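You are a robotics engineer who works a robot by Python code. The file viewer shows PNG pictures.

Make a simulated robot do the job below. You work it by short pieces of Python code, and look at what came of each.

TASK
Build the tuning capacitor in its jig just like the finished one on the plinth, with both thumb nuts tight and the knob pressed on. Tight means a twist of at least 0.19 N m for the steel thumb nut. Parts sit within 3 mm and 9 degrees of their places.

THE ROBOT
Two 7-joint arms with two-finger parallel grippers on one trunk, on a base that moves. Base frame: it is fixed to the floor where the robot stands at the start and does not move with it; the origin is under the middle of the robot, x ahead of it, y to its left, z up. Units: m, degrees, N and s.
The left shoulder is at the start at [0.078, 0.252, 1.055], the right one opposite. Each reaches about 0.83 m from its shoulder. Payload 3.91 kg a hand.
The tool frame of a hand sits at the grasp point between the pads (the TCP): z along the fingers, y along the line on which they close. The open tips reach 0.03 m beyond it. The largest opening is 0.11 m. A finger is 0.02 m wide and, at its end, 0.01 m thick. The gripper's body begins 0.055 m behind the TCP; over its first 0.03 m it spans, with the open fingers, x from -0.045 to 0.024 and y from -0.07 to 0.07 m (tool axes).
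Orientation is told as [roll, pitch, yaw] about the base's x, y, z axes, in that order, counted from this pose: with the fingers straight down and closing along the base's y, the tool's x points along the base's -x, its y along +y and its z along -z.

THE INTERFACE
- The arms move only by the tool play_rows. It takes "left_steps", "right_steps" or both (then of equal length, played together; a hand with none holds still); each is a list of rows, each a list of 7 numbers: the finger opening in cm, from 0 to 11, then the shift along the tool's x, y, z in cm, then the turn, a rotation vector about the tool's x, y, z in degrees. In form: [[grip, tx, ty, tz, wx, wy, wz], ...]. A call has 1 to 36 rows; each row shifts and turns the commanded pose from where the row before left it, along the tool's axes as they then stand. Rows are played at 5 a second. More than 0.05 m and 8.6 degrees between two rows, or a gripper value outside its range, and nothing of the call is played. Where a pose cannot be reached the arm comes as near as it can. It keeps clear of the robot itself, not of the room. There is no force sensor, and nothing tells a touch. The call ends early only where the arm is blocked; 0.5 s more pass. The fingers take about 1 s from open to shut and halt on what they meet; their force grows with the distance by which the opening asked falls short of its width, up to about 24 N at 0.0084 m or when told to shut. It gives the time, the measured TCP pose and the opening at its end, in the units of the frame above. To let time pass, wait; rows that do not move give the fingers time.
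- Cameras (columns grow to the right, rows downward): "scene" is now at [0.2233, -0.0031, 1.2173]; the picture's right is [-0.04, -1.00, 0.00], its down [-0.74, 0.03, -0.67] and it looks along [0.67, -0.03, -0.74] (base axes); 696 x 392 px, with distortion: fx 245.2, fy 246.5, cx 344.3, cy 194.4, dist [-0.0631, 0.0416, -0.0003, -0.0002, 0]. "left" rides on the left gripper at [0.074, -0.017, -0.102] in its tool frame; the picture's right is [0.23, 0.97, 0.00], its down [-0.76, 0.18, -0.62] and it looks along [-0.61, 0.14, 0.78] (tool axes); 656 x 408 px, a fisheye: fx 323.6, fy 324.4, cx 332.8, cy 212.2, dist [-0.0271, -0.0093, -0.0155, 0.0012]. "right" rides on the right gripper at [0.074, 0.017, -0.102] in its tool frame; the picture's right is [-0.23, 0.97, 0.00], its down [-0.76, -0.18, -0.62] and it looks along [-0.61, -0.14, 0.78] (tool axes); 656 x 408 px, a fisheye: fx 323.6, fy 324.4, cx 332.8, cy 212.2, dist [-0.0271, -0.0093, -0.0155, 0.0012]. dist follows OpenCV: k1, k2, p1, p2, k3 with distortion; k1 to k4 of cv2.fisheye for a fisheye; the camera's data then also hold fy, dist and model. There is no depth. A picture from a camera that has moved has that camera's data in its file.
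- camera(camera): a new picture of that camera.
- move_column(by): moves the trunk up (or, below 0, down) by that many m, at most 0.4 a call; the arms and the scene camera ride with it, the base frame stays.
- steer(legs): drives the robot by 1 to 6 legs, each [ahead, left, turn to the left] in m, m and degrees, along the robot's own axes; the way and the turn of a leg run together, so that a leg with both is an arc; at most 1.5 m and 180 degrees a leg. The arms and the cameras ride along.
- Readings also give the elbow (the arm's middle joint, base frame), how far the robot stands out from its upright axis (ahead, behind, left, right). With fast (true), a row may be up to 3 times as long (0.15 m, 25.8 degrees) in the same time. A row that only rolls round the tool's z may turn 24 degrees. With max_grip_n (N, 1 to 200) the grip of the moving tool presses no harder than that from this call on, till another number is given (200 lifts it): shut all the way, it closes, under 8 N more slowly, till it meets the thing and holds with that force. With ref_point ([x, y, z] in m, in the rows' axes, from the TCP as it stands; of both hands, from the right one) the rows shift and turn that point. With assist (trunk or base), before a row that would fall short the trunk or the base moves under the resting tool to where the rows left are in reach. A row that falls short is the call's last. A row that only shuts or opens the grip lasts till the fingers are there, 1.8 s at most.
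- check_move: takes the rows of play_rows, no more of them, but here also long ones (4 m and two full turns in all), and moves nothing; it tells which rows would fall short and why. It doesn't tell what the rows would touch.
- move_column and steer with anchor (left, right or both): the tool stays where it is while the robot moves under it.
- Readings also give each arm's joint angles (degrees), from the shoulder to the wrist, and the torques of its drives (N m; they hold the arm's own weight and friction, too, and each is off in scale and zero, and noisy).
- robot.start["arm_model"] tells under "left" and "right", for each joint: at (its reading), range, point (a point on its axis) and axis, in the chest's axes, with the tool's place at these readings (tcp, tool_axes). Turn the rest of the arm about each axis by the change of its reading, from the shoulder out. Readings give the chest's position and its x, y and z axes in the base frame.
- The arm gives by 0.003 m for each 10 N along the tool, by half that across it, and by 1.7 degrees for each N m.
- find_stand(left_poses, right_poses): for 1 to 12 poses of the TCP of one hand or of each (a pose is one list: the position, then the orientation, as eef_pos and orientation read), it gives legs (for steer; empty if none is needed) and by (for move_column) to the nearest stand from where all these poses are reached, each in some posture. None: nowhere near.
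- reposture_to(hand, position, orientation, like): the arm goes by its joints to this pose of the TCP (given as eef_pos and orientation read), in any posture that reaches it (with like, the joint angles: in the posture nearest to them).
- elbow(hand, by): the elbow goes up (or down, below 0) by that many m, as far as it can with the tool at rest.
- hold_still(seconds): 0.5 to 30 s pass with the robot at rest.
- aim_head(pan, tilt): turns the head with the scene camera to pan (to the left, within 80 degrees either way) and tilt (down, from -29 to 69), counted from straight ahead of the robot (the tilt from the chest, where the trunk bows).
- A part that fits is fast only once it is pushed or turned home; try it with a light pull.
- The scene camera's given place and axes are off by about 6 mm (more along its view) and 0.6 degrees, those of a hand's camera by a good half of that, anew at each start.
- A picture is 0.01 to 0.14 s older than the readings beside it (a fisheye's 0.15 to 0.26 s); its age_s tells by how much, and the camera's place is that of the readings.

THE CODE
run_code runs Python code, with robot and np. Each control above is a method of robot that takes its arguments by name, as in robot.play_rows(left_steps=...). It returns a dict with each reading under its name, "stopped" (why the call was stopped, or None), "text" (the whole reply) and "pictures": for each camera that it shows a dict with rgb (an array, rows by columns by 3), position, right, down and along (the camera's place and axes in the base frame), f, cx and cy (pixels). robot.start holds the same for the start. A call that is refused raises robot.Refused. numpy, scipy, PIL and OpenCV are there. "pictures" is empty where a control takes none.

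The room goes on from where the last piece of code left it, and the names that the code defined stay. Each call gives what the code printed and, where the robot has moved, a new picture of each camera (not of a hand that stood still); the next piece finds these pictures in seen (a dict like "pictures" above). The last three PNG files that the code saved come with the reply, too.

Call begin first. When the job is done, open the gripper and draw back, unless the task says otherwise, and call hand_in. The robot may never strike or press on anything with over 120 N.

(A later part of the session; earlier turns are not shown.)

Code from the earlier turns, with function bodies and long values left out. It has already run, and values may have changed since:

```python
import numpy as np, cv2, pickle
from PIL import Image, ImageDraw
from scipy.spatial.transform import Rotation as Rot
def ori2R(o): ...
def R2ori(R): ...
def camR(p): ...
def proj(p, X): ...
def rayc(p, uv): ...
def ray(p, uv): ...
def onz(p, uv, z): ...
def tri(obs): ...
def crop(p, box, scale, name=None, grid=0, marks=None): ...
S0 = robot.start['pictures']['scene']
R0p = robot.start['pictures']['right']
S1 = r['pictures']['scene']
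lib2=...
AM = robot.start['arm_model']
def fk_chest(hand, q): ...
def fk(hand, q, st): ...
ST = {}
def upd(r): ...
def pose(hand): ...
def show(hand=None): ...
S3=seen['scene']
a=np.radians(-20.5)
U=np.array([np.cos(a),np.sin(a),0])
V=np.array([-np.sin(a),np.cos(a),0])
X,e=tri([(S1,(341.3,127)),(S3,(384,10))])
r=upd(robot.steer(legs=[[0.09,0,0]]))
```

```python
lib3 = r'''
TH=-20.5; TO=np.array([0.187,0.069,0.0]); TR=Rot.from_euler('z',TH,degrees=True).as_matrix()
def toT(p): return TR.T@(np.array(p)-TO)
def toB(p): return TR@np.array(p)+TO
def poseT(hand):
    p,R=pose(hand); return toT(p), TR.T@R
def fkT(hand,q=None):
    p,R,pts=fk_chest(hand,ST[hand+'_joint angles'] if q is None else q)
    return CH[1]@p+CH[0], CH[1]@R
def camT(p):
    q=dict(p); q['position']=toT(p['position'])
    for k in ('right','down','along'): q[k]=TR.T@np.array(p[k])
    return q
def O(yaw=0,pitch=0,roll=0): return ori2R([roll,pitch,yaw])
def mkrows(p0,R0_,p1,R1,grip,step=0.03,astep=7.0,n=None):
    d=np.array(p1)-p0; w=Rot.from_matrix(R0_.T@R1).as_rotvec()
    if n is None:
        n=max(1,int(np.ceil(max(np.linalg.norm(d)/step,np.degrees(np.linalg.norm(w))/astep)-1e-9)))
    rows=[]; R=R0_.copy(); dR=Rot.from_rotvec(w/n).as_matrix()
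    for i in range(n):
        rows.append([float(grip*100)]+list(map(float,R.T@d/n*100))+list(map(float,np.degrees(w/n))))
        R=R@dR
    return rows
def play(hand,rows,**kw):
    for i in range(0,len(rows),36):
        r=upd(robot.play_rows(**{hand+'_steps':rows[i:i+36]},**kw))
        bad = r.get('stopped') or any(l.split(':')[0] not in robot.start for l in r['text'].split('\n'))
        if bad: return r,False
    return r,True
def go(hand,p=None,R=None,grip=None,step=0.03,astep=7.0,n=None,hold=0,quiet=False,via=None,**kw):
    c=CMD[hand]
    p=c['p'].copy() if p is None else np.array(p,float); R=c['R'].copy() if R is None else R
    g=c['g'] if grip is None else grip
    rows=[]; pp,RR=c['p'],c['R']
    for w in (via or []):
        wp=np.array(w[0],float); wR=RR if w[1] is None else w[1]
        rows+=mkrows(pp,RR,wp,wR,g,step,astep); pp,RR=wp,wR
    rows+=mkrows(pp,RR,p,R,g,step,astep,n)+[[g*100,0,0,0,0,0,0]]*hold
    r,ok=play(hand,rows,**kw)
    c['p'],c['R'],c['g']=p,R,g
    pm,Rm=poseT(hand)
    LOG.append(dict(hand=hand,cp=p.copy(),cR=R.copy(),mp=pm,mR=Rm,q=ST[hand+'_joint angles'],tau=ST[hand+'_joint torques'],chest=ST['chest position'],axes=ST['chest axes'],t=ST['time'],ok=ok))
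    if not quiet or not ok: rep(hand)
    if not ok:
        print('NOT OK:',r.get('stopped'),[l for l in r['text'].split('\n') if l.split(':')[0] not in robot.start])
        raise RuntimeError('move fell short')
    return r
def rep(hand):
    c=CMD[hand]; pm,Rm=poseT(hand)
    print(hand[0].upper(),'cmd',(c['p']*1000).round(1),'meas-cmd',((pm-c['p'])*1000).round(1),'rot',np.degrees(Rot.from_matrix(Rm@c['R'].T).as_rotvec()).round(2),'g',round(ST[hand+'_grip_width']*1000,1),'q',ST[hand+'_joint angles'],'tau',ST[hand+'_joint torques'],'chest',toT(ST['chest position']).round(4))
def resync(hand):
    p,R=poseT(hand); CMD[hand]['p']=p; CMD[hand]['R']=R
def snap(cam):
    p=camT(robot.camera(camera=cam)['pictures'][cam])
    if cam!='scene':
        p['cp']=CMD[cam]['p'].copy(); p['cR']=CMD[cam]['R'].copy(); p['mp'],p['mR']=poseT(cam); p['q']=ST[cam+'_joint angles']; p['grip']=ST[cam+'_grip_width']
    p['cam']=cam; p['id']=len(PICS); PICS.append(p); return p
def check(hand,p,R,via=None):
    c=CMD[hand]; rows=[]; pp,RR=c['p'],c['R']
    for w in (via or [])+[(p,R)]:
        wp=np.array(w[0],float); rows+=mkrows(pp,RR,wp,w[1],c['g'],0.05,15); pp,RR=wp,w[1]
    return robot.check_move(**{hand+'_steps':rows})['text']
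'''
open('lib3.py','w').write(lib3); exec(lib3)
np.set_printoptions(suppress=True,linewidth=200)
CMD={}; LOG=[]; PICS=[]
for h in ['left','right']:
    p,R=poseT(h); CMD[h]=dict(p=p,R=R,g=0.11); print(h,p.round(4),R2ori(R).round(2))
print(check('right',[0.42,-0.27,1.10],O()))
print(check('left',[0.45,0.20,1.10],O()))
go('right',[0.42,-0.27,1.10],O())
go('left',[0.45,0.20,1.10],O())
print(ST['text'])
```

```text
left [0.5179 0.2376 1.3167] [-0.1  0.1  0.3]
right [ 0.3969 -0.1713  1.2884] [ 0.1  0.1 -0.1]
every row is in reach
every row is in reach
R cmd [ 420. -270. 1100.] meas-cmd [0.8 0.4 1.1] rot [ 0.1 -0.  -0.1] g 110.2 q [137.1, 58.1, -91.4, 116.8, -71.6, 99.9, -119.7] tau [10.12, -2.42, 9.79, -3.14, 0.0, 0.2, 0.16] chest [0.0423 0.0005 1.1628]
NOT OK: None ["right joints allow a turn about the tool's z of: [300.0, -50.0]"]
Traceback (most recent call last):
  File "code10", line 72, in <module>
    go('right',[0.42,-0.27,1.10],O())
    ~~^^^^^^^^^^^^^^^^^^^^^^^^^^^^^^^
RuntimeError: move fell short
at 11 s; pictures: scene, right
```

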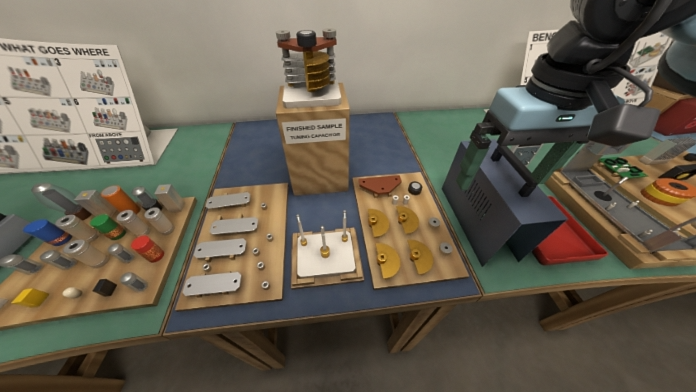

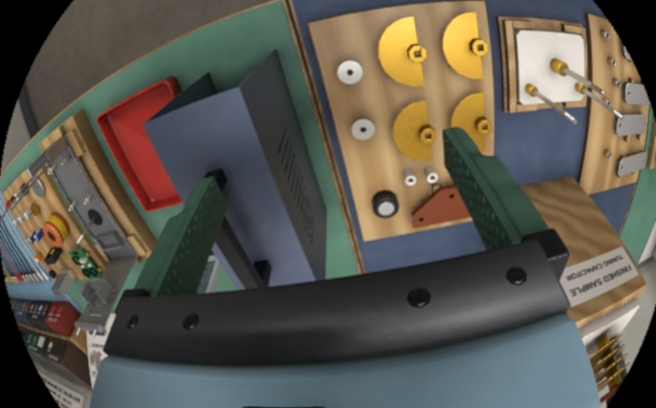

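```python
lib3=lib3.replace("any(l.split(':')[0] not in robot.start for l in r['text'].split('\\n'))","any((l.split(':')[0] not in robot.start and 'joints allow' not in l) for l in r['text'].split('\\n'))")
open('lib3.py','w').write(lib3); exec(lib3)
Ra=snap('right'); Sa=snap('scene')
for n,a,b in [('case top near-left',(147,123),(497,195)),('case top left',(213,95),(502,197)),('handle far',(262,268),(492,145))]:
    print(n,tri([(Ra,a),(Sa,b)]))
go('left',[0.42,0.20,1.10],O())
La=snap('left')
print(ST['text'])
```

```text
case top near-left (array([ 0.37069176, -0.2653041 ,  1.11697328]), array([164.2,  40.6]))
case top left (array([ 0.39117786, -0.29350761,  1.06155837]), array([58.9, 22.2]))
handle far (array([ 0.54686919, -0.35385026,  1.02869641]), array([19.5,  8.4]))
L cmd [ 420.  200. 1100.] meas-cmd [-0.2  2.  -0.8] rot [-0.1 -0.   0.2] g 110.1 q [149.0, 45.9, -106.2, 116.4, -65.4, 88.1, -113.2] tau [14.43, -1.85, 6.64, -3.06, -0.02, -0.01, 0.0] chest [0.0424 0.0008 1.163 ]
time: 13.5
left_eef_pos: [0.651, 0.1112, 1.0992]
left_orientation: [-0.1, 0.0, -20.3]
left_grip_width: 0.1101
left_joint angles: [149.0, 45.9, -106.2, 116.4, -65.4, 88.1, -113.2]
left_joint torques: [14.43, -1.85, 6.64, -3.06, -0.02, -0.01, 0.0]
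left_elbow: [0.6108, 0.4183, 1.2892]
right_eef_pos: [0.4867, -0.3295, 1.1018]
right_orientation: [0.1, 0.0, -20.6]
right_grip_width: 0.1102
right_joint angles: [137.1, 58.0, -91.4, 116.8, -71.5, 99.9, -119.5]
right_joint torques: [10.0, -1.8, 9.55, -3.42, -0.01, 0.19, 0.12]
right_elbow: [0.2378, -0.5054, 1.2282]
left joints allow a turn about the tool's z of: [60.0, -290.0]
trunk travel left (down, up): [-0.415, 0.099]
robot x, y, heading: [0.1874, 0.0686, -20.3]
stands out: [0.471, 0.284, 0.542, 0.585]
chest position: [0.227, 0.0549, 1.163]
chest axes: [[0.8486, -0.316, -0.4243], [0.349, 0.9371, -0.0001], [0.3976, -0.148, 0.9055]]
head pan, tilt: [-6.3, 46.8]
at 13 s; pictures: scene, left
```

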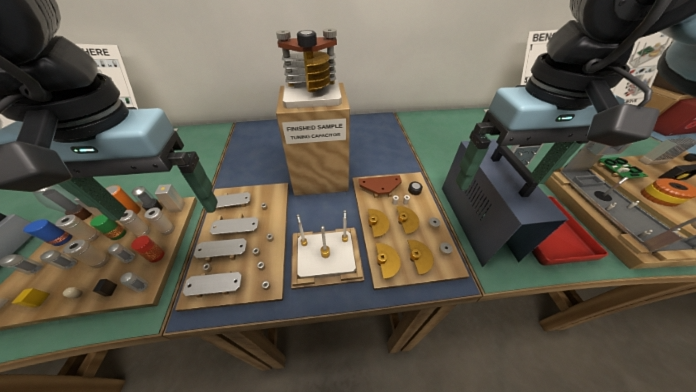

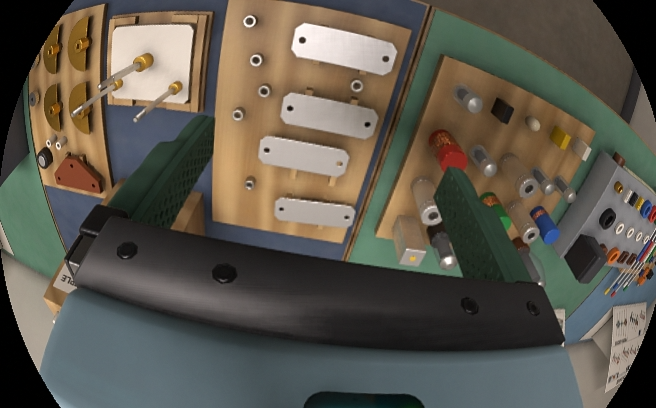

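```python
S1T=camT(S1); S3T=camT(S3); S0T=camT(S0); R0T=camT(R0p)
print('knob top',tri([(S1T,(341.3,127)),(S3T,(383.3,10)),(Sa,(306.5,33))]))
print('plinth top FL',tri([(S1T,(309.7,180.5)),(S3T,(345.7,72.5)),(Sa,(277,112.5))]))
print('plinth top FR',tri([(S1T,(369,181.5)),(S3T,(405,78.5)),(Sa,(350,109))]))
print('case top near-left',tri([(S0T,(621,169)),(S3T,(540,204)),(Sa,(519,223))]))
print('case top far-left',tri([(S0T,(570,91)),(S3T,(503,129)),(Sa,(461,142))]))
print('shaft',toT([0.608,-0.0856,0.9683]),'postR',toT([0.6227,-0.1367,0.968]),'postL',toT([0.6517,-0.0549,0.9676]))
crop(La,(210,0,430,250),4,'a.png',grid=20)
```

```text
knob top (array([0.67528903, 0.00463438, 1.21404372]), array([0.7, 1.6, 0.9]))
plinth top FL (array([0.62887485, 0.07507073, 1.09412535]), array([1.1, 1.1, 1.2]))
plinth top FR (array([ 0.6215628 , -0.06585112,  1.09750844]), array([0.5, 0.8, 0.3]))
case top near-left (array([ 0.40089234, -0.336782  ,  0.99481418]), array([7.9, 7.8, 3.7]))
case top far-left (array([ 0.60731   , -0.31258768,  1.01504147]), array([0.4, 0.1, 0.2]))
shaft [0.44848105 0.00262779 0.9683    ] postR [ 0.48014573 -0.04008811  0.968     ] postL [0.47866226 0.04668769 0.9676    ]
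at 13 s; pictures: a.png
```

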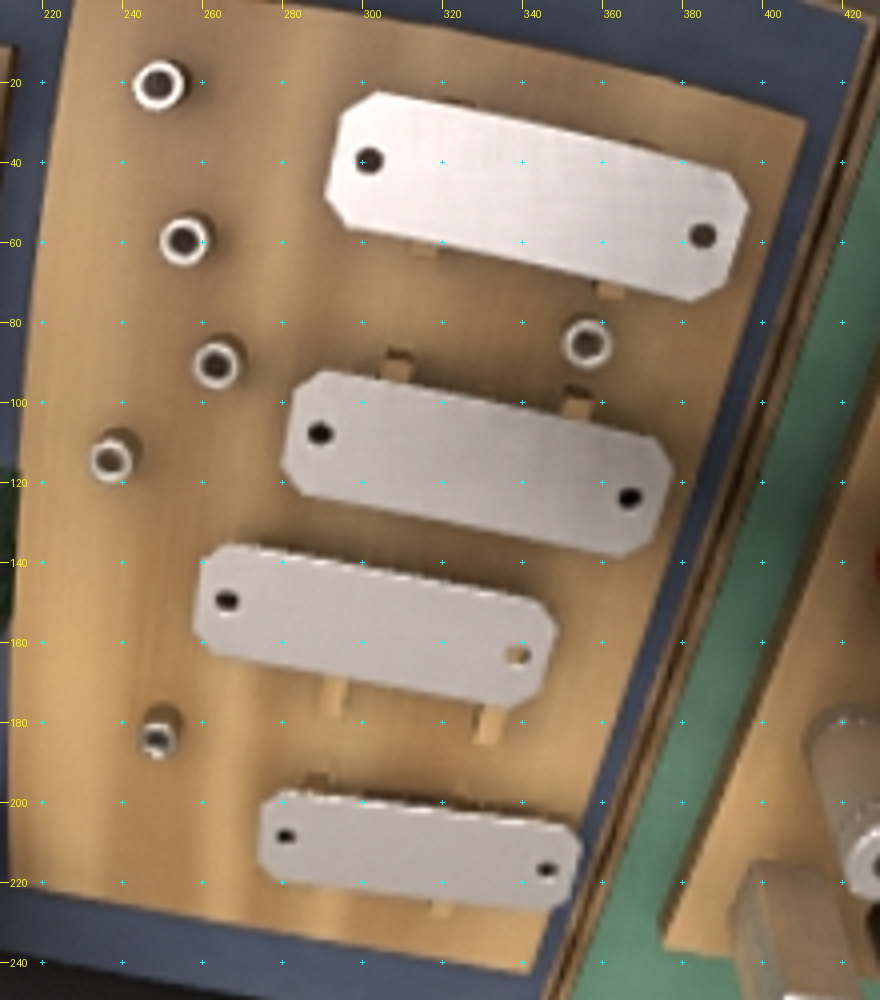

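```python
CAMOFF={'left':np.array([0.074,-0.017,-0.102]),'right':np.array([0.074,0.017,-0.102])}
def tcp_for_cam(hand,c,R): return np.array(c)-R@CAMOFF[hand]
R=O(0,-65); p=tcp_for_cam('left',[0.45,0.02,1.165],R); print(p)
print(check('left',p,R,via=[([0.50,0.15,1.19],O(0,-40))]))
go('left',p,R,via=[([0.50,0.15,1.19],O(0,-40))])
Lb=snap('left')
crop(Lb,(170,20,430,240),4.5,'a.png')
```

```text
[0.57371715 0.037      1.18895971]
every row is in reach
L cmd [ 573.7   37.  1189. ] meas-cmd [-1.3 -0.6 -0.3] rot [-0. -0. -0.] g 110.1 q [146.2, 19.5, -103.1, 109.2, -129.1, 79.9, -82.8] tau [16.62, 2.16, 6.71, -3.32, -1.07, -0.03, -0.04] chest [0.0417 0.0013 1.1605]
at 16 s; pictures: scene, left, a.png
```

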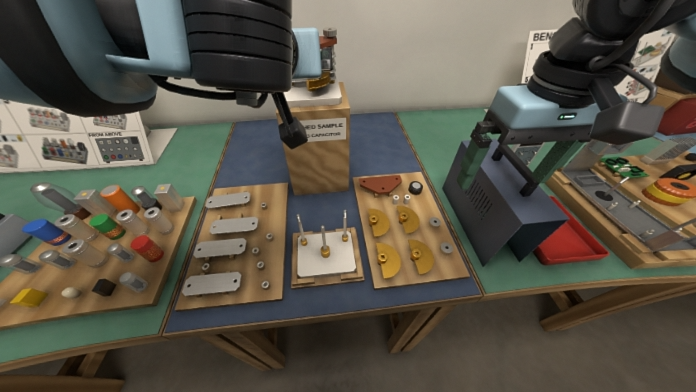

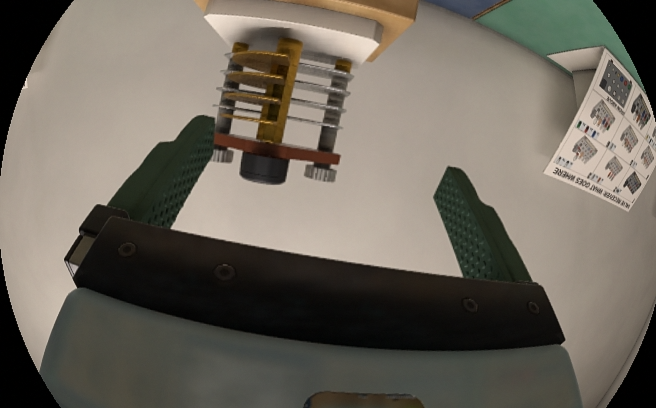

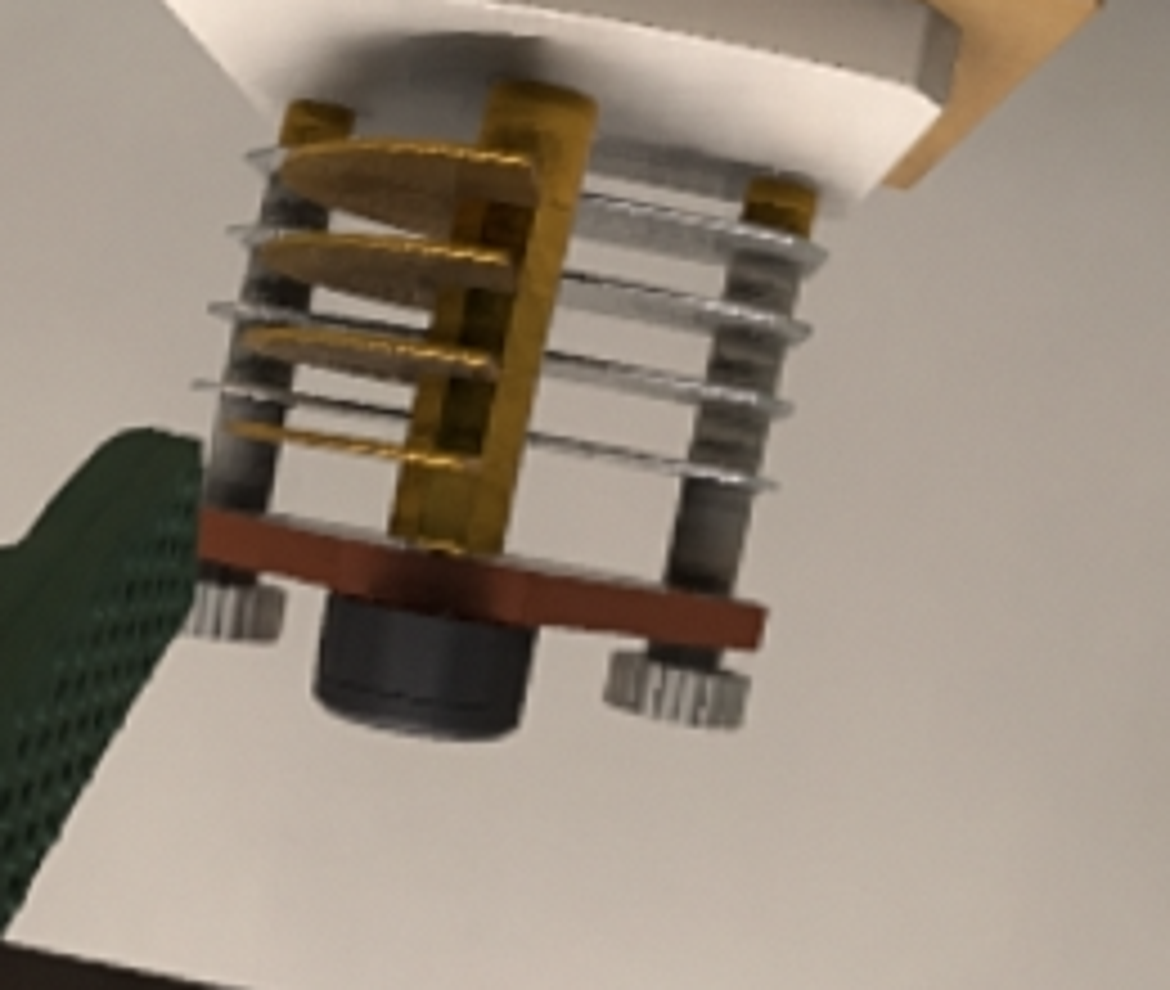

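```python
lib4 = r'''
def sample_img(p, X):
    sh=X.shape[:2]; uv=proj(p,X.reshape(-1,3)).reshape(sh+(2,)).astype(np.float32)
    return cv2.remap(p['rgb'],uv[...,0],uv[...,1],cv2.INTER_CUBIC,borderValue=(0,0,0))
def plane(p, o, a, b, ra, rb, res=0.0002, name=None, tick=0.01, gain=1.0, marks=None, lab=(None,None), gamma=1.0):
    """image of the plane o + s*a + t*b; s runs to the right over ra, t runs upward over rb"""
    o=np.array(o,float); a=np.array(a,float); b=np.array(b,float)
    s=np.arange(ra[0],ra[1],res*np.sign(ra[1]-ra[0])); t=np.arange(rb[1],rb[0],-res*np.sign(rb[1]-rb[0]))
    X=o+s[None,:,None]*a+t[:,None,None]*b
    img=sample_img(p,X).astype(float)*gain
    img=255*(np.clip(img,0,255)/255)**gamma
    im=Image.fromarray(np.clip(img,0,255).astype(np.uint8)); dr=ImageDraw.Draw(im)
    fx=lambda v:(v-s[0])/(s[1]-s[0]); fy=lambda v:(v-t[0])/(t[1]-t[0])
    if tick:
        ss=np.arange(np.ceil(min(ra)/tick),np.floor(max(ra)/tick)+1)*tick; tt=np.arange(np.ceil(min(rb)/tick),np.floor(max(rb)/tick)+1)*tick
        for v in ss: dr.line([(fx(v),0),(fx(v),7)],fill=(255,255,0)); dr.text((fx(v)-6,8),'%d'%round(v*1000),fill=(255,255,0))
        for v in tt: dr.line([(0,fy(v)),(7,fy(v))],fill=(255,255,0)); dr.text((9,fy(v)-5),'%d'%round(v*1000),fill=(255,255,0))
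        for v in ss:
            for w in tt: dr.point([(fx(v)+i,fy(w)+j) for i,j in [(0,0),(1,0),(-1,0),(0,1),(0,-1)]],fill=(0,255,255))
    if marks is not None:
        n=np.cross(a,b); c=np.array(p['position'])
        for M in np.atleast_2d(marks):
            d=M-c; Y=c+d*((o-c)@n)/(d@n)-o
            x,y=fx(Y@a),fy(Y@b); dr.ellipse([x-1,y-1,x+1,y+1],fill=(255,0,0))
    if name: im.save(name)
    return im
def top(p,z,ur,vr,res=0.0002,**k):   # u upward, v to the left
    return plane(p,[0,0,z],[0,1,0],[1,0,0],(max(vr),min(vr)),ur,res,**k)
def front(p,u,vr,zr,res=0.0002,**k): # seen from the robot
    return plane(p,[u,0,0],[0,1,0],[0,0,1],(max(vr),min(vr)),zr,res,**k)
def side(p,v,ur,zr,res=0.0002,**k):  # u to the right
    return plane(p,[0,v,0],[1,0,0],[0,0,1],ur,zr,res,**k)
def hcat(ims,name=None):
    W=sum(i.width for i in ims)+4*(len(ims)-1); H=max(i.height for i in ims); o=Image.new('RGB',(W,H)); x=0
    for i in ims: o.paste(i,(x,0)); x+=i.width+4
    if name: o.save(name)
    return o
def vcat(ims,name=None):
    H=sum(i.height for i in ims)+4*(len(ims)-1); W=max(i.width for i in ims); o=Image.new('RGB',(W,H)); y=0
    for i in ims: o.paste(i,(0,y)); y+=i.height+4
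    if name: o.save(name)
    return o
def circ(c,r,n=36):
    t=np.linspace(0,2*np.pi,n,endpoint=False); return np.array(c)+r*np.stack([np.cos(t),np.sin(t),0*t],1)
'''
open('lib4.py','w').write(lib4); exec(lib4)
R=O(0,-72); go('left',tcp_for_cam('left',[0.455,0.0,1.135],R),R); Lc=snap('left')
R=O(0,-35); go('left',tcp_for_cam('left',[0.485,0.0,1.30],R),R); Ld=snap('left')
front(Lc,0.70,(-0.075,0.08),(1.09,1.235),0.00016,name='a.png',gamma=0.7)
front(Ld,0.68,(-0.075,0.08),(1.07,1.245),0.00018,name='b.png',gamma=0.7)
```

```text
L cmd [ 574.9   17.  1173.9] meas-cmd [-3.1  0.2 -0.3] rot [-0.06 -0.1  -0.09] g 110.1 q [144.2, 15.5, -106.0, 110.3, -139.1, 82.5, -75.8] tau [16.56, 2.06, 6.43, -3.32, -1.15, 0.29, 0.03] chest [0.0417 0.0015 1.1605]
L cmd [ 604.1   17.  1258.9] meas-cmd [-1.4  1.1 -0.4] rot [-0.16 -0.1  -0.31] g 110.1 q [147.2, 8.9, -91.5, 70.4, -92.2, 86.9, -118.6] tau [18.95, 3.3, 5.52, -2.94, -0.72, -0.44, 0.05] chest [0.0419 0.0011 1.1605]
at 19 s; pictures: scene, left, a.png, b.png
```

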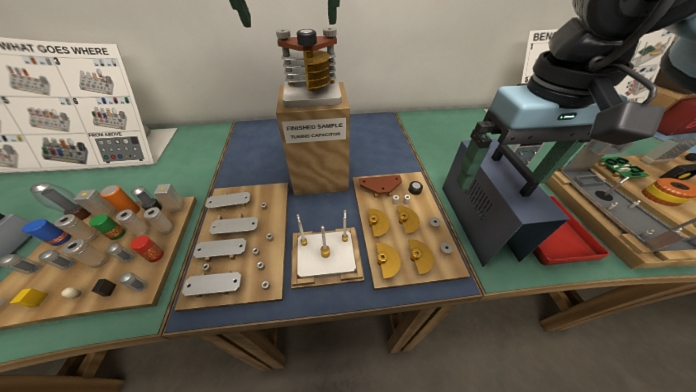

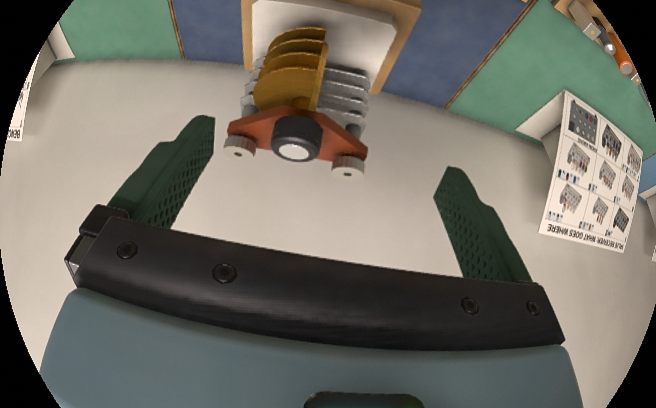

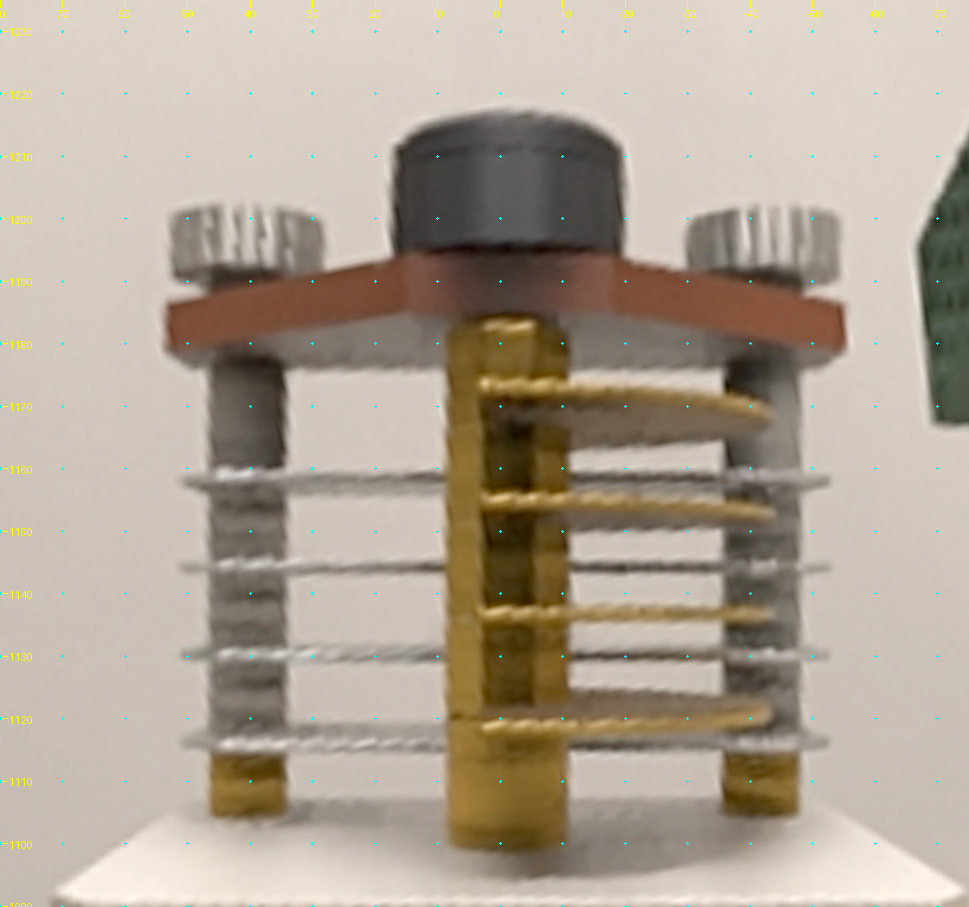

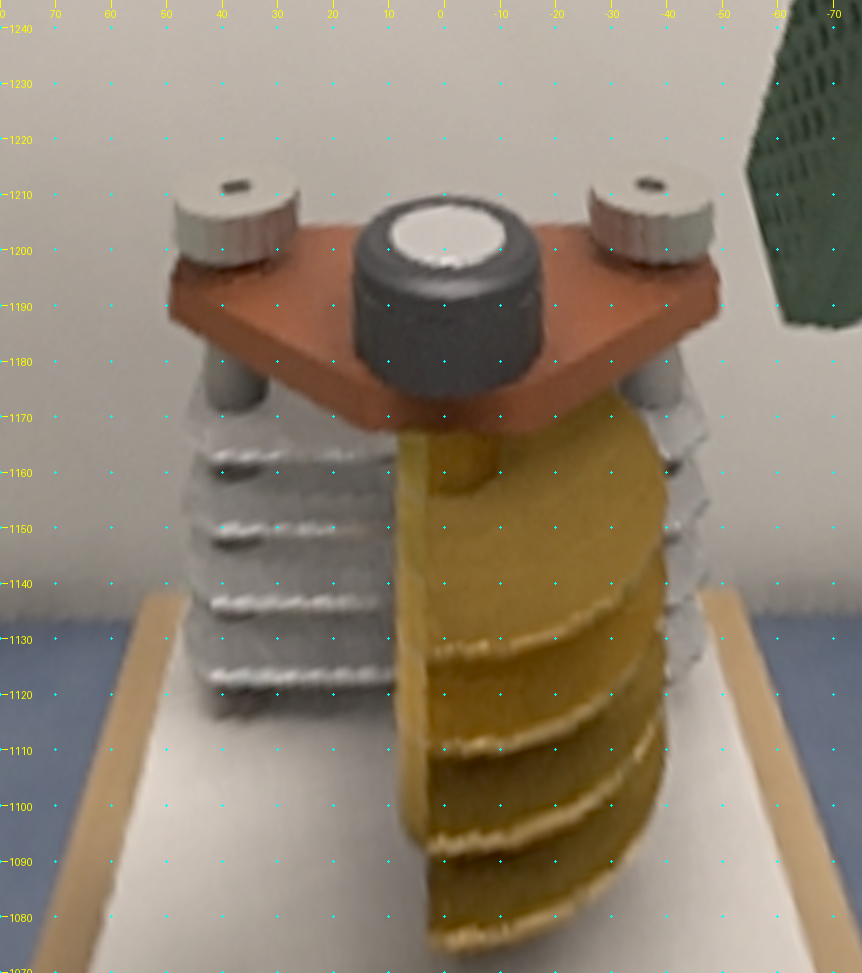

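```python
go('left',[0.48,0.03,1.20],O(0,-25))
R=O(0,-35); go('left',tcp_for_cam('left',[0.33,0.0,1.085],R),R); Le=snap('left')
R=O(0,5); go('left',tcp_for_cam('left',[0.385,0.0,1.12],R),R); Lf=snap('left')
front(Le,0.48,(-0.07,0.07),(0.86,0.99),0.00014,name='a.png',gamma=0.8)
top(Lf,0.97,(0.39,0.52),(-0.07,0.07),0.00014,name='b.png',gamma=0.8)
```

```text
L cmd [ 480.   30. 1200.] meas-cmd [-1.5  0.5  0. ] rot [-0.  -0.1 -0.1] g 110.1 q [147.3, 18.2, -89.2, 99.1, -82.8, 91.9, -99.1] tau [15.58, 1.59, 6.51, -3.89, -0.46, -0.04, -0.03] chest [ 0.0413 -0.      1.1616]
L cmd [ 449.1   17.  1043.9] meas-cmd [ 0.4  1.5 -1.2] rot [ 0.  -0.   0.1] g 110.1 q [138.9, 15.7, -103.3, 120.6, -107.8, 82.0, -72.6] tau [15.72, 2.54, 6.81, -2.52, -0.6, 0.08, -0.04] chest [0.0416 0.002  1.1618]
L cmd [ 449.8   17.  1011.9] meas-cmd [-2.   1.1  0.7] rot [ 0.   0.  -0.3] g 110.1 q [127.4, 15.5, -96.4, 96.4, -73.8, 86.7, -100.8] tau [18.23, 1.03, 7.3, -1.32, -0.12, -0.16, 0.03] chest [0.0419 0.002  1.1618]
at 23 s; pictures: scene, left, a.png, b.png
```

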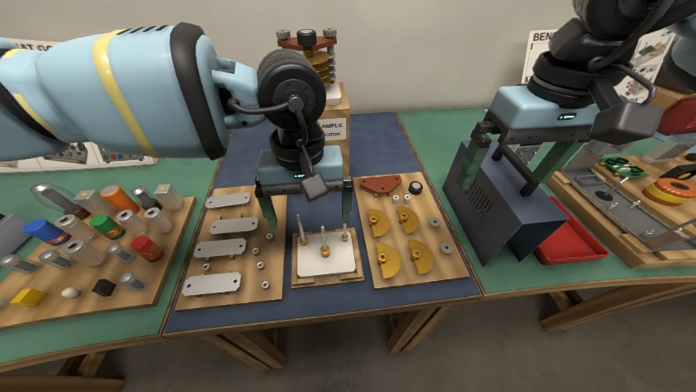

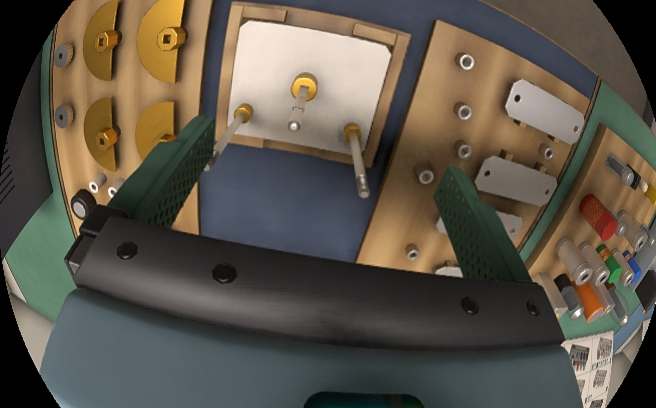

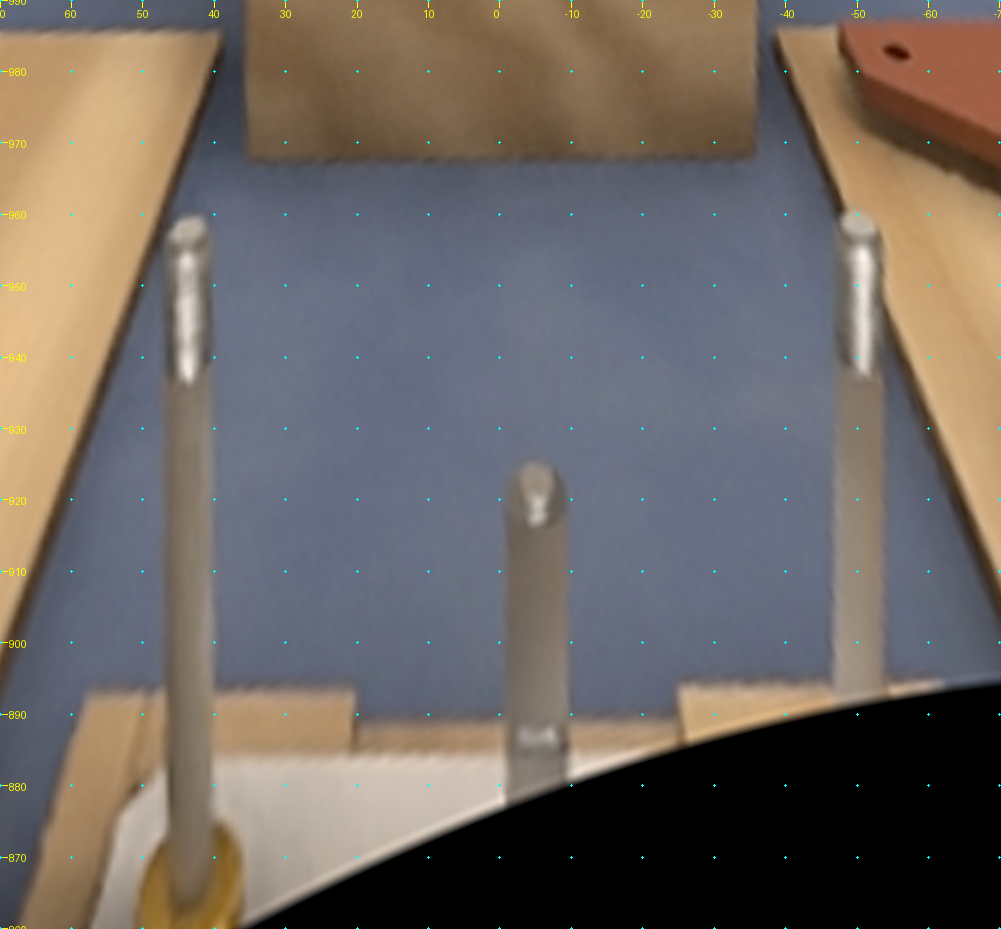

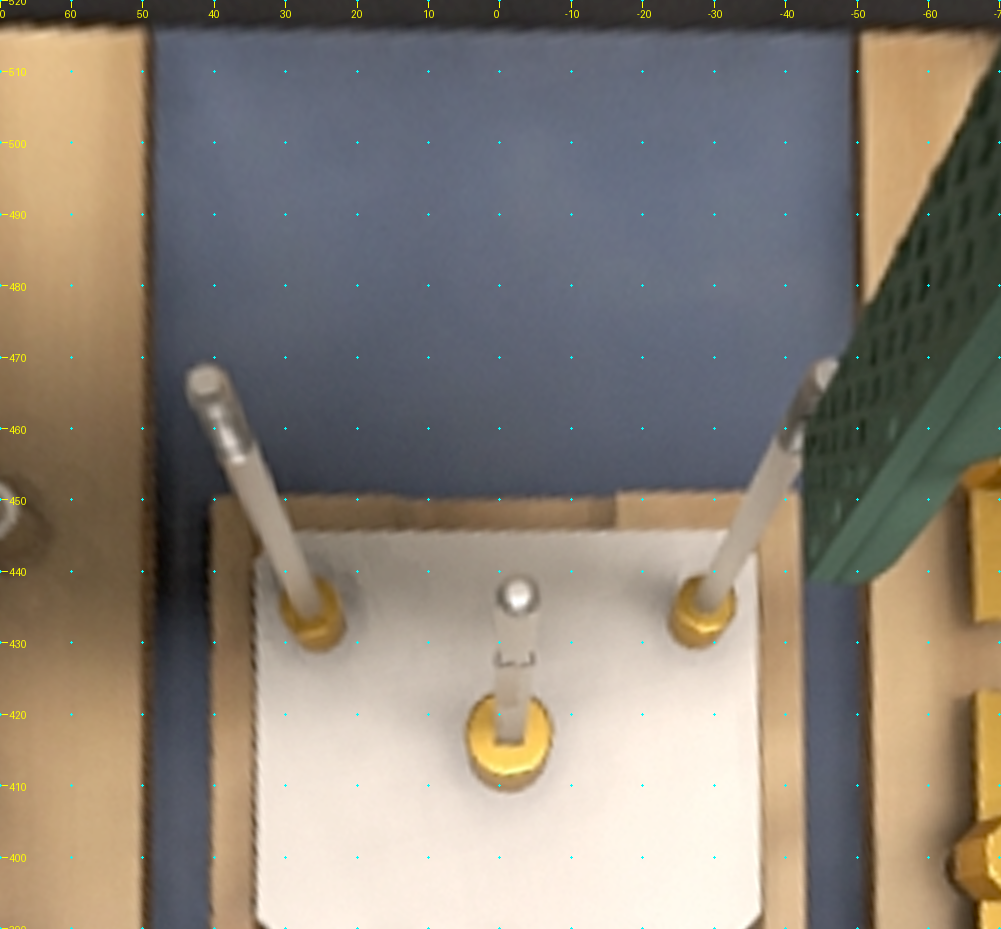

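```python
CAL_L=[La,Le,Lf]
views=[([0.43,0.05,1.05],0,0,0),([0.45,0.16,1.04],0,0,0),([0.54,0.19,1.04],0,0,0),([0.62,0.21,1.05],0,0,0),
([0.52,0.20,1.05],-35,0,0),([0.45,0.20,1.06],45,0,0),([0.46,0.19,1.04],90,0,0),([0.56,0.21,1.04],90,0,0),([0.46,0.07,1.05],90,0,0),([0.46,0.02,1.04],90,0,-10),([0.47,0.02,1.06],135,0,0),([0.45,-0.03,1.08],45,0,0),([0.42,-0.08,1.06],0,0,0),([0.44,0.0,1.10],-40,0,0),([0.40,0.08,1.12],0,-15,15),([0.45,0.10,1.08],0,15,0)]
for p,y,pi,ro in views:
    R=O(y,pi,ro)
    t=check('left',p,R)
    if 'every row' not in t: print('skip',p,y,t); continue
    go('left',p,R,quiet=True); CAL_L.append(snap('left'))
    l=LOG[-1]; print(p,y,((l['mp']-l['cp'])*1000).round(1),np.degrees(Rot.from_matrix(l['mR']@l['cR'].T).as_rotvec()).round(2),l['q'],toT(l['chest']).round(4))
vcat([hcat([Image.fromarray(p['rgb'][:260]).resize((328,130)) for p in CAL_L[i:i+4]]) for i in range(0,len(CAL_L),4)],'a.png')
```

```text
[0.43, 0.05, 1.05] 0 [-1.3  0.6 -0.5] [ 0.3 -0.  -0.1] [131.9, 22.3, -95.1, 107.0, -74.7, 87.1, -96.6] [ 0.0411 -0.      1.1655]
[0.45, 0.16, 1.04] 0 [-1.5  1.7  0.4] [-0.  -0.1 -0.2] [130.9, 39.9, -96.2, 112.2, -77.3, 89.2, -108.7] [0.0401 0.0006 1.1646]
[0.54, 0.19, 1.04] 0 [-1.5  0.4 -2.1] [ 0.   0.1 -0.2] [127.6, 35.8, -96.9, 91.3, -79.5, 90.7, -125.3] [0.0395 0.0003 1.1682]
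[0.62, 0.21, 1.05] 0 [-1.2 -0.4 -1.1] [-0.1  0.1 -0.1] [125.9, 27.1, -96.0, 66.2, -80.4, 93.4, -141.3] [0.0398 0.     1.1682]
[0.52, 0.2, 1.05] -35 [-1.8  0.3  0.1] [ 0.44 -0.07 -0.5 ] [128.9, 39.3, -94.8, 96.9, -79.2, 93.0, -158.1] [0.0405 0.0015 1.1639]
[0.45, 0.2, 1.06] 45 [-2.   2.  -0.6] [0.28 0.   0.2 ] [132.4, 45.5, -97.1, 112.6, -76.0, 91.0, -68.7] [0.038  0.0009 1.1713]
[0.46, 0.19, 1.04] 90 [-0.9  0.1 -1. ] [ 0.4 -0.  -0.1] [132.7, 42.9, -101.8, 110.9, -77.0, 86.5, -24.0] [0.0388 0.0014 1.1718]
[0.56, 0.21, 1.04] 90 [-2.2  1.6 -0.1] [ 0.3  0.1 -0.3] [131.1, 35.8, -101.6, 86.7, -77.0, 89.1, -41.0] [0.0414 0.0016 1.1637]
[0.46, 0.07, 1.05] 90 [-2.4  1.3 -0.1] [ 0.3 -0.  -0.3] [133.3, 24.2, -97.9, 102.7, -73.9, 86.5, -13.6] [0.0402 0.0006 1.1636]
[0.46, 0.02, 1.04] 90 [-1.6  1.1 -0.3] [ 0.   0.3 -0.2] [136.3, 16.9, -100.1, 104.3, -81.2, 81.0, -4.5] [0.0421 0.0014 1.1587]
[0.47, 0.02, 1.06] 135 [-1.7  0.9 -1.9] [ 0.14  0.14 -0.2 ] [138.6, 15.0, -100.8, 94.1, -68.3, 84.2, 30.7] [ 0.0428 -0.0001  1.156 ]
[0.45, -0.03, 1.08] 45 [-1.4  1.3 -2. ] [0.21 0.07 0.  ] [130.7, 8.0, -89.5, 90.0, -74.4, 92.9, -52.6] [0.0409 0.0014 1.164 ]
[0.42, -0.08, 1.06] 0 [-2.9  0.  -0.4] [ 0.3 -0.1 -0.1] [126.7, 0.4, -86.8, 89.2, -78.5, 93.6, -90.7] [0.0409 0.0016 1.164 ]
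[0.44, 0.0, 1.1] -40 [-1.6  0.9 -1.4] [ 0.28  0.02 -0.  ] [126.6, 12.8, -81.6, 95.6, -77.3, 99.9, -135.4] [0.0405 0.0014 1.1661]
[0.4, 0.08, 1.12] 0 [-2.3  1.2 -1.5] [ 0.1  -0.3  -0.07] [144.9, 20.1, -94.5, 116.0, -76.1, 99.6, -85.4] [0.0418 0.0018 1.1636]
[0.45, 0.1, 1.08] 0 [ 0.4  0.3 -1.3] [-0.29  0.   -0.32] [130.1, 26.6, -92.0, 95.1, -62.0, 98.6, -110.2] [0.042  0.0018 1.1637]
at 49 s; pictures: scene, left, a.png
```

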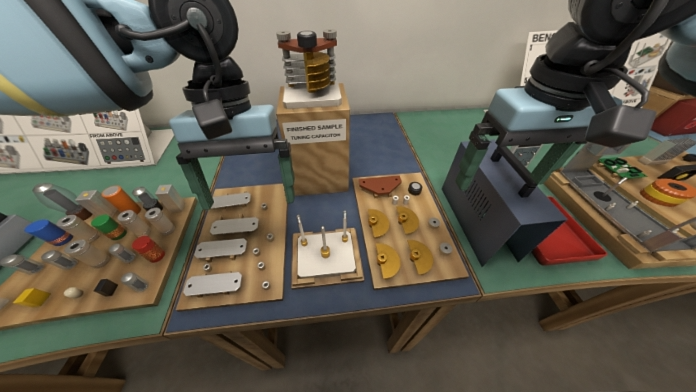

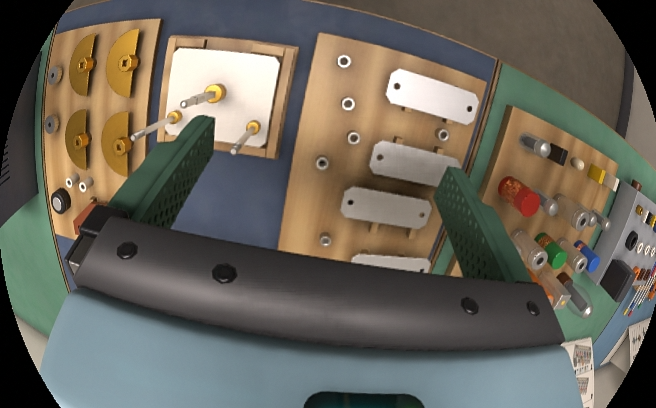

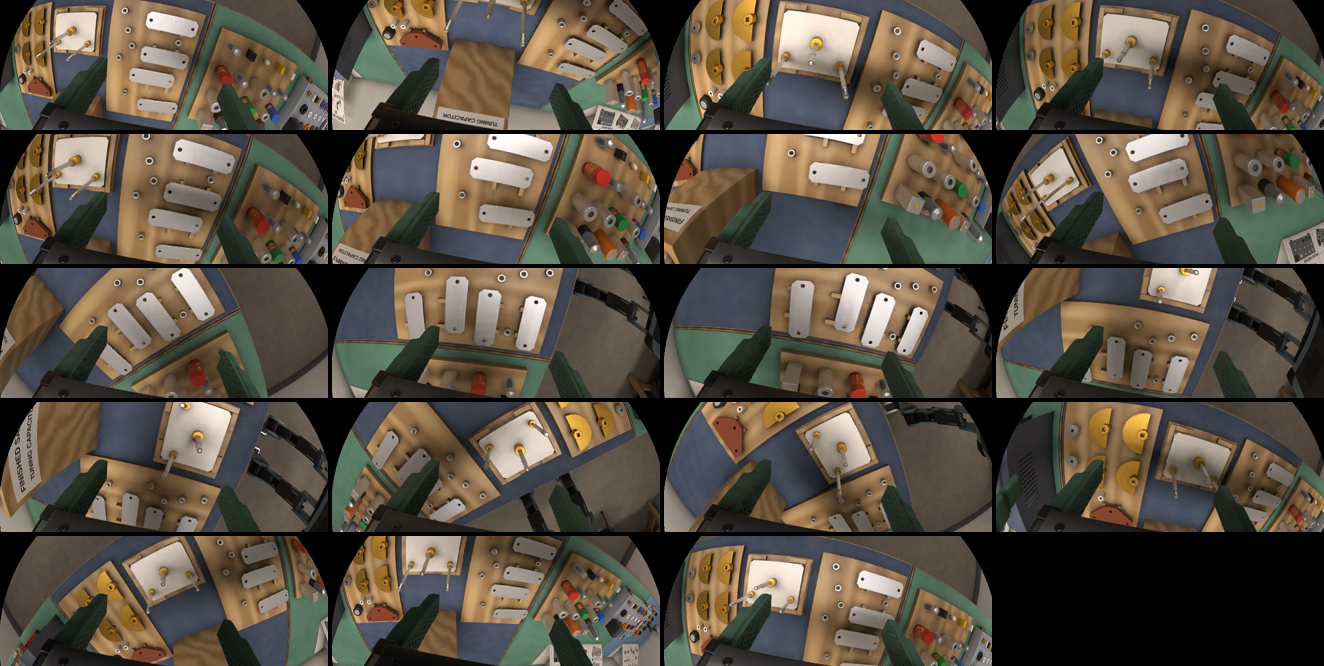

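```python
go('left',[0.44,0.22,1.10],O(),quiet=True)
CAL_R=[Ra]
views=[([0.44,-0.20,1.06],0,0,0),([0.52,-0.19,1.04],0,0,0),([0.60,-0.20,1.05],0,0,0),([0.50,-0.18,1.05],35,0,0),([0.44,-0.13,1.03],0,0,0),
([0.45,-0.19,1.05],-45,0,0),([0.47,-0.19,1.04],-90,0,0),([0.54,-0.19,1.05],-90,0,0),([0.46,-0.08,1.05],-90,0,0),([0.46,-0.02,1.04],-90,0,10),([0.47,-0.02,1.06],-135,0,0),([0.45,0.02,1.08],-45,0,0),([0.44,0.03,1.05],0,0,0),([0.45,-0.02,1.03],0,0,0),([0.44,-0.02,1.09],40,0,0),([0.40,-0.08,1.12],0,-15,-15),([0.45,-0.12,1.08],0,15,0)]
for p,y,pi,ro in views:
    R=O(y,pi,ro)
    t=check('right',p,R)
    if 'every row' not in t: print('skip',p,y,t); continue
    go('right',p,R,quiet=True); CAL_R.append(snap('right'))
    l=LOG[-1]; print(p,y,((l['mp']-l['cp'])*1000).round(1),np.degrees(Rot.from_matrix(l['mR']@l['cR'].T).as_rotvec()).round(2),l['q'],toT(l['chest']).round(4))
hcat([top(La,0.868,(0.36,0.66),(0.05,0.30),0.0004,tick=0.02),top(CAL_R[1],0.875,(0.36,0.66),(-0.30,-0.05),0.0004,tick=0.02)],'a.png')
```

```text
[0.44, -0.2, 1.06] 0 [0.1 1.5 3.6] [-0.1  0.1 -0.2] [132.1, 46.6, -94.0, 114.6, -75.6, 92.9, -111.9] [0.0407 0.0007 1.1647]
[0.52, -0.19, 1.04] 0 [-0.7 -2.1  1.3] [ 0.3  0.2 -0. ] [127.1, 38.6, -95.4, 96.6, -79.8, 91.3, -122.3] [0.0393 0.0008 1.1688]
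[0.6, -0.2, 1.05] 0 [-0.4 -1.1 -0.3] [ 0.3  0.3 -0. ] [125.5, 29.7, -94.6, 72.8, -80.9, 93.8, -136.9] [0.0397 0.0011 1.1688]
[0.5, -0.18, 1.05] 35 [-0.8 -0.2  2.8] [ 0.09 -0.3   0.3 ] [125.3, 39.1, -91.7, 101.0, -80.6, 93.4, -153.1] [0.0383 0.0007 1.1724]
[0.44, -0.13, 1.03] 0 [-0.2  1.4  1.1] [-0.3 -0.4  0.1] [126.8, 35.9, -92.9, 112.9, -79.8, 90.2, -103.2] [0.0412 0.001  1.1664]
[0.45, -0.19, 1.05] -45 [1.  1.3 1.2] [ 0.21  0.21 -0.1 ] [128.1, 44.7, -93.2, 112.4, -78.2, 92.2, -67.2] [0.038  0.0013 1.1705]
[0.47, -0.19, 1.04] -90 [0.6 1.6 2.4] [-0.1 -0.1 -0.4] [130.1, 42.8, -97.4, 108.5, -78.2, 89.7, -24.7] [0.0387 0.0016 1.1686]
[0.54, -0.19, 1.05] -90 [-0.1  1.1  1.8] [ 0.  -0.1 -0. ] [128.4, 35.9, -96.3, 90.7, -78.7, 91.9, -35.5] [0.0383 0.0015 1.1687]
[0.46, -0.08, 1.05] -90 [-1.1  2.4  4.1] [-0.1 -0.2  0. ] [128.6, 26.0, -94.4, 103.1, -76.9, 89.1, -13.4] [0.0375 0.0005 1.1742]
[0.46, -0.02, 1.04] -90 [-0.7  2.3  1.6] [-0.1  0.1 -0.2] [129.8, 17.4, -94.6, 103.8, -85.8, 86.0, -3.8] [0.041  0.001  1.1666]
[0.47, -0.02, 1.06] -135 [-0.1  1.   2.1] [ 0.07 -0.07 -0.4 ] [129.7, 15.9, -93.8, 94.0, -75.2, 89.4, 32.8] [0.0398 0.0014 1.1698]
[0.45, 0.02, 1.08] -45 [-1.2  0.5  2. ] [0.07 0.07 0.1 ] [125.5, 10.0, -85.7, 91.8, -78.3, 95.7, -52.1] [0.0377 0.0015 1.1734]
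[0.44, 0.03, 1.05] 0 [-0.2  0.7  0.3] [-0.  -0.1 -0.2] [120.7, 8.8, -85.0, 93.7, -82.8, 95.4, -94.2] [0.0377 0.0015 1.1734]
[0.45, -0.02, 1.03] 0 [-0.2  0.7  1. ] [ 0.3 -0.  -0.1] [119.8, 17.2, -85.1, 99.9, -84.1, 95.2, -96.6] [0.0403 0.0008 1.1661]
[0.44, -0.02, 1.09] 40 [-0.8  0.5  2.3] [ 0.  0. -0.] [125.1, 16.5, -80.7, 98.8, -78.1, 100.3, -135.7] [0.041  0.0021 1.1641]
[0.4, -0.08, 1.12] 0 [0.5 1.8 1.3] [-0.1  -0.3  -0.13] [142.6, 20.2, -92.9, 115.4, -77.2, 101.4, -85.1] [0.0392 0.0003 1.1676]
[0.45, -0.12, 1.08] 0 [0.9 0.9 1.2] [ 0.19 -0.1  -0.05] [129.6, 29.9, -90.9, 96.6, -62.6, 100.3, -110.9] [0.0413 0.0018 1.1631]
at 77 s; pictures: scene, right, left, a.png
```

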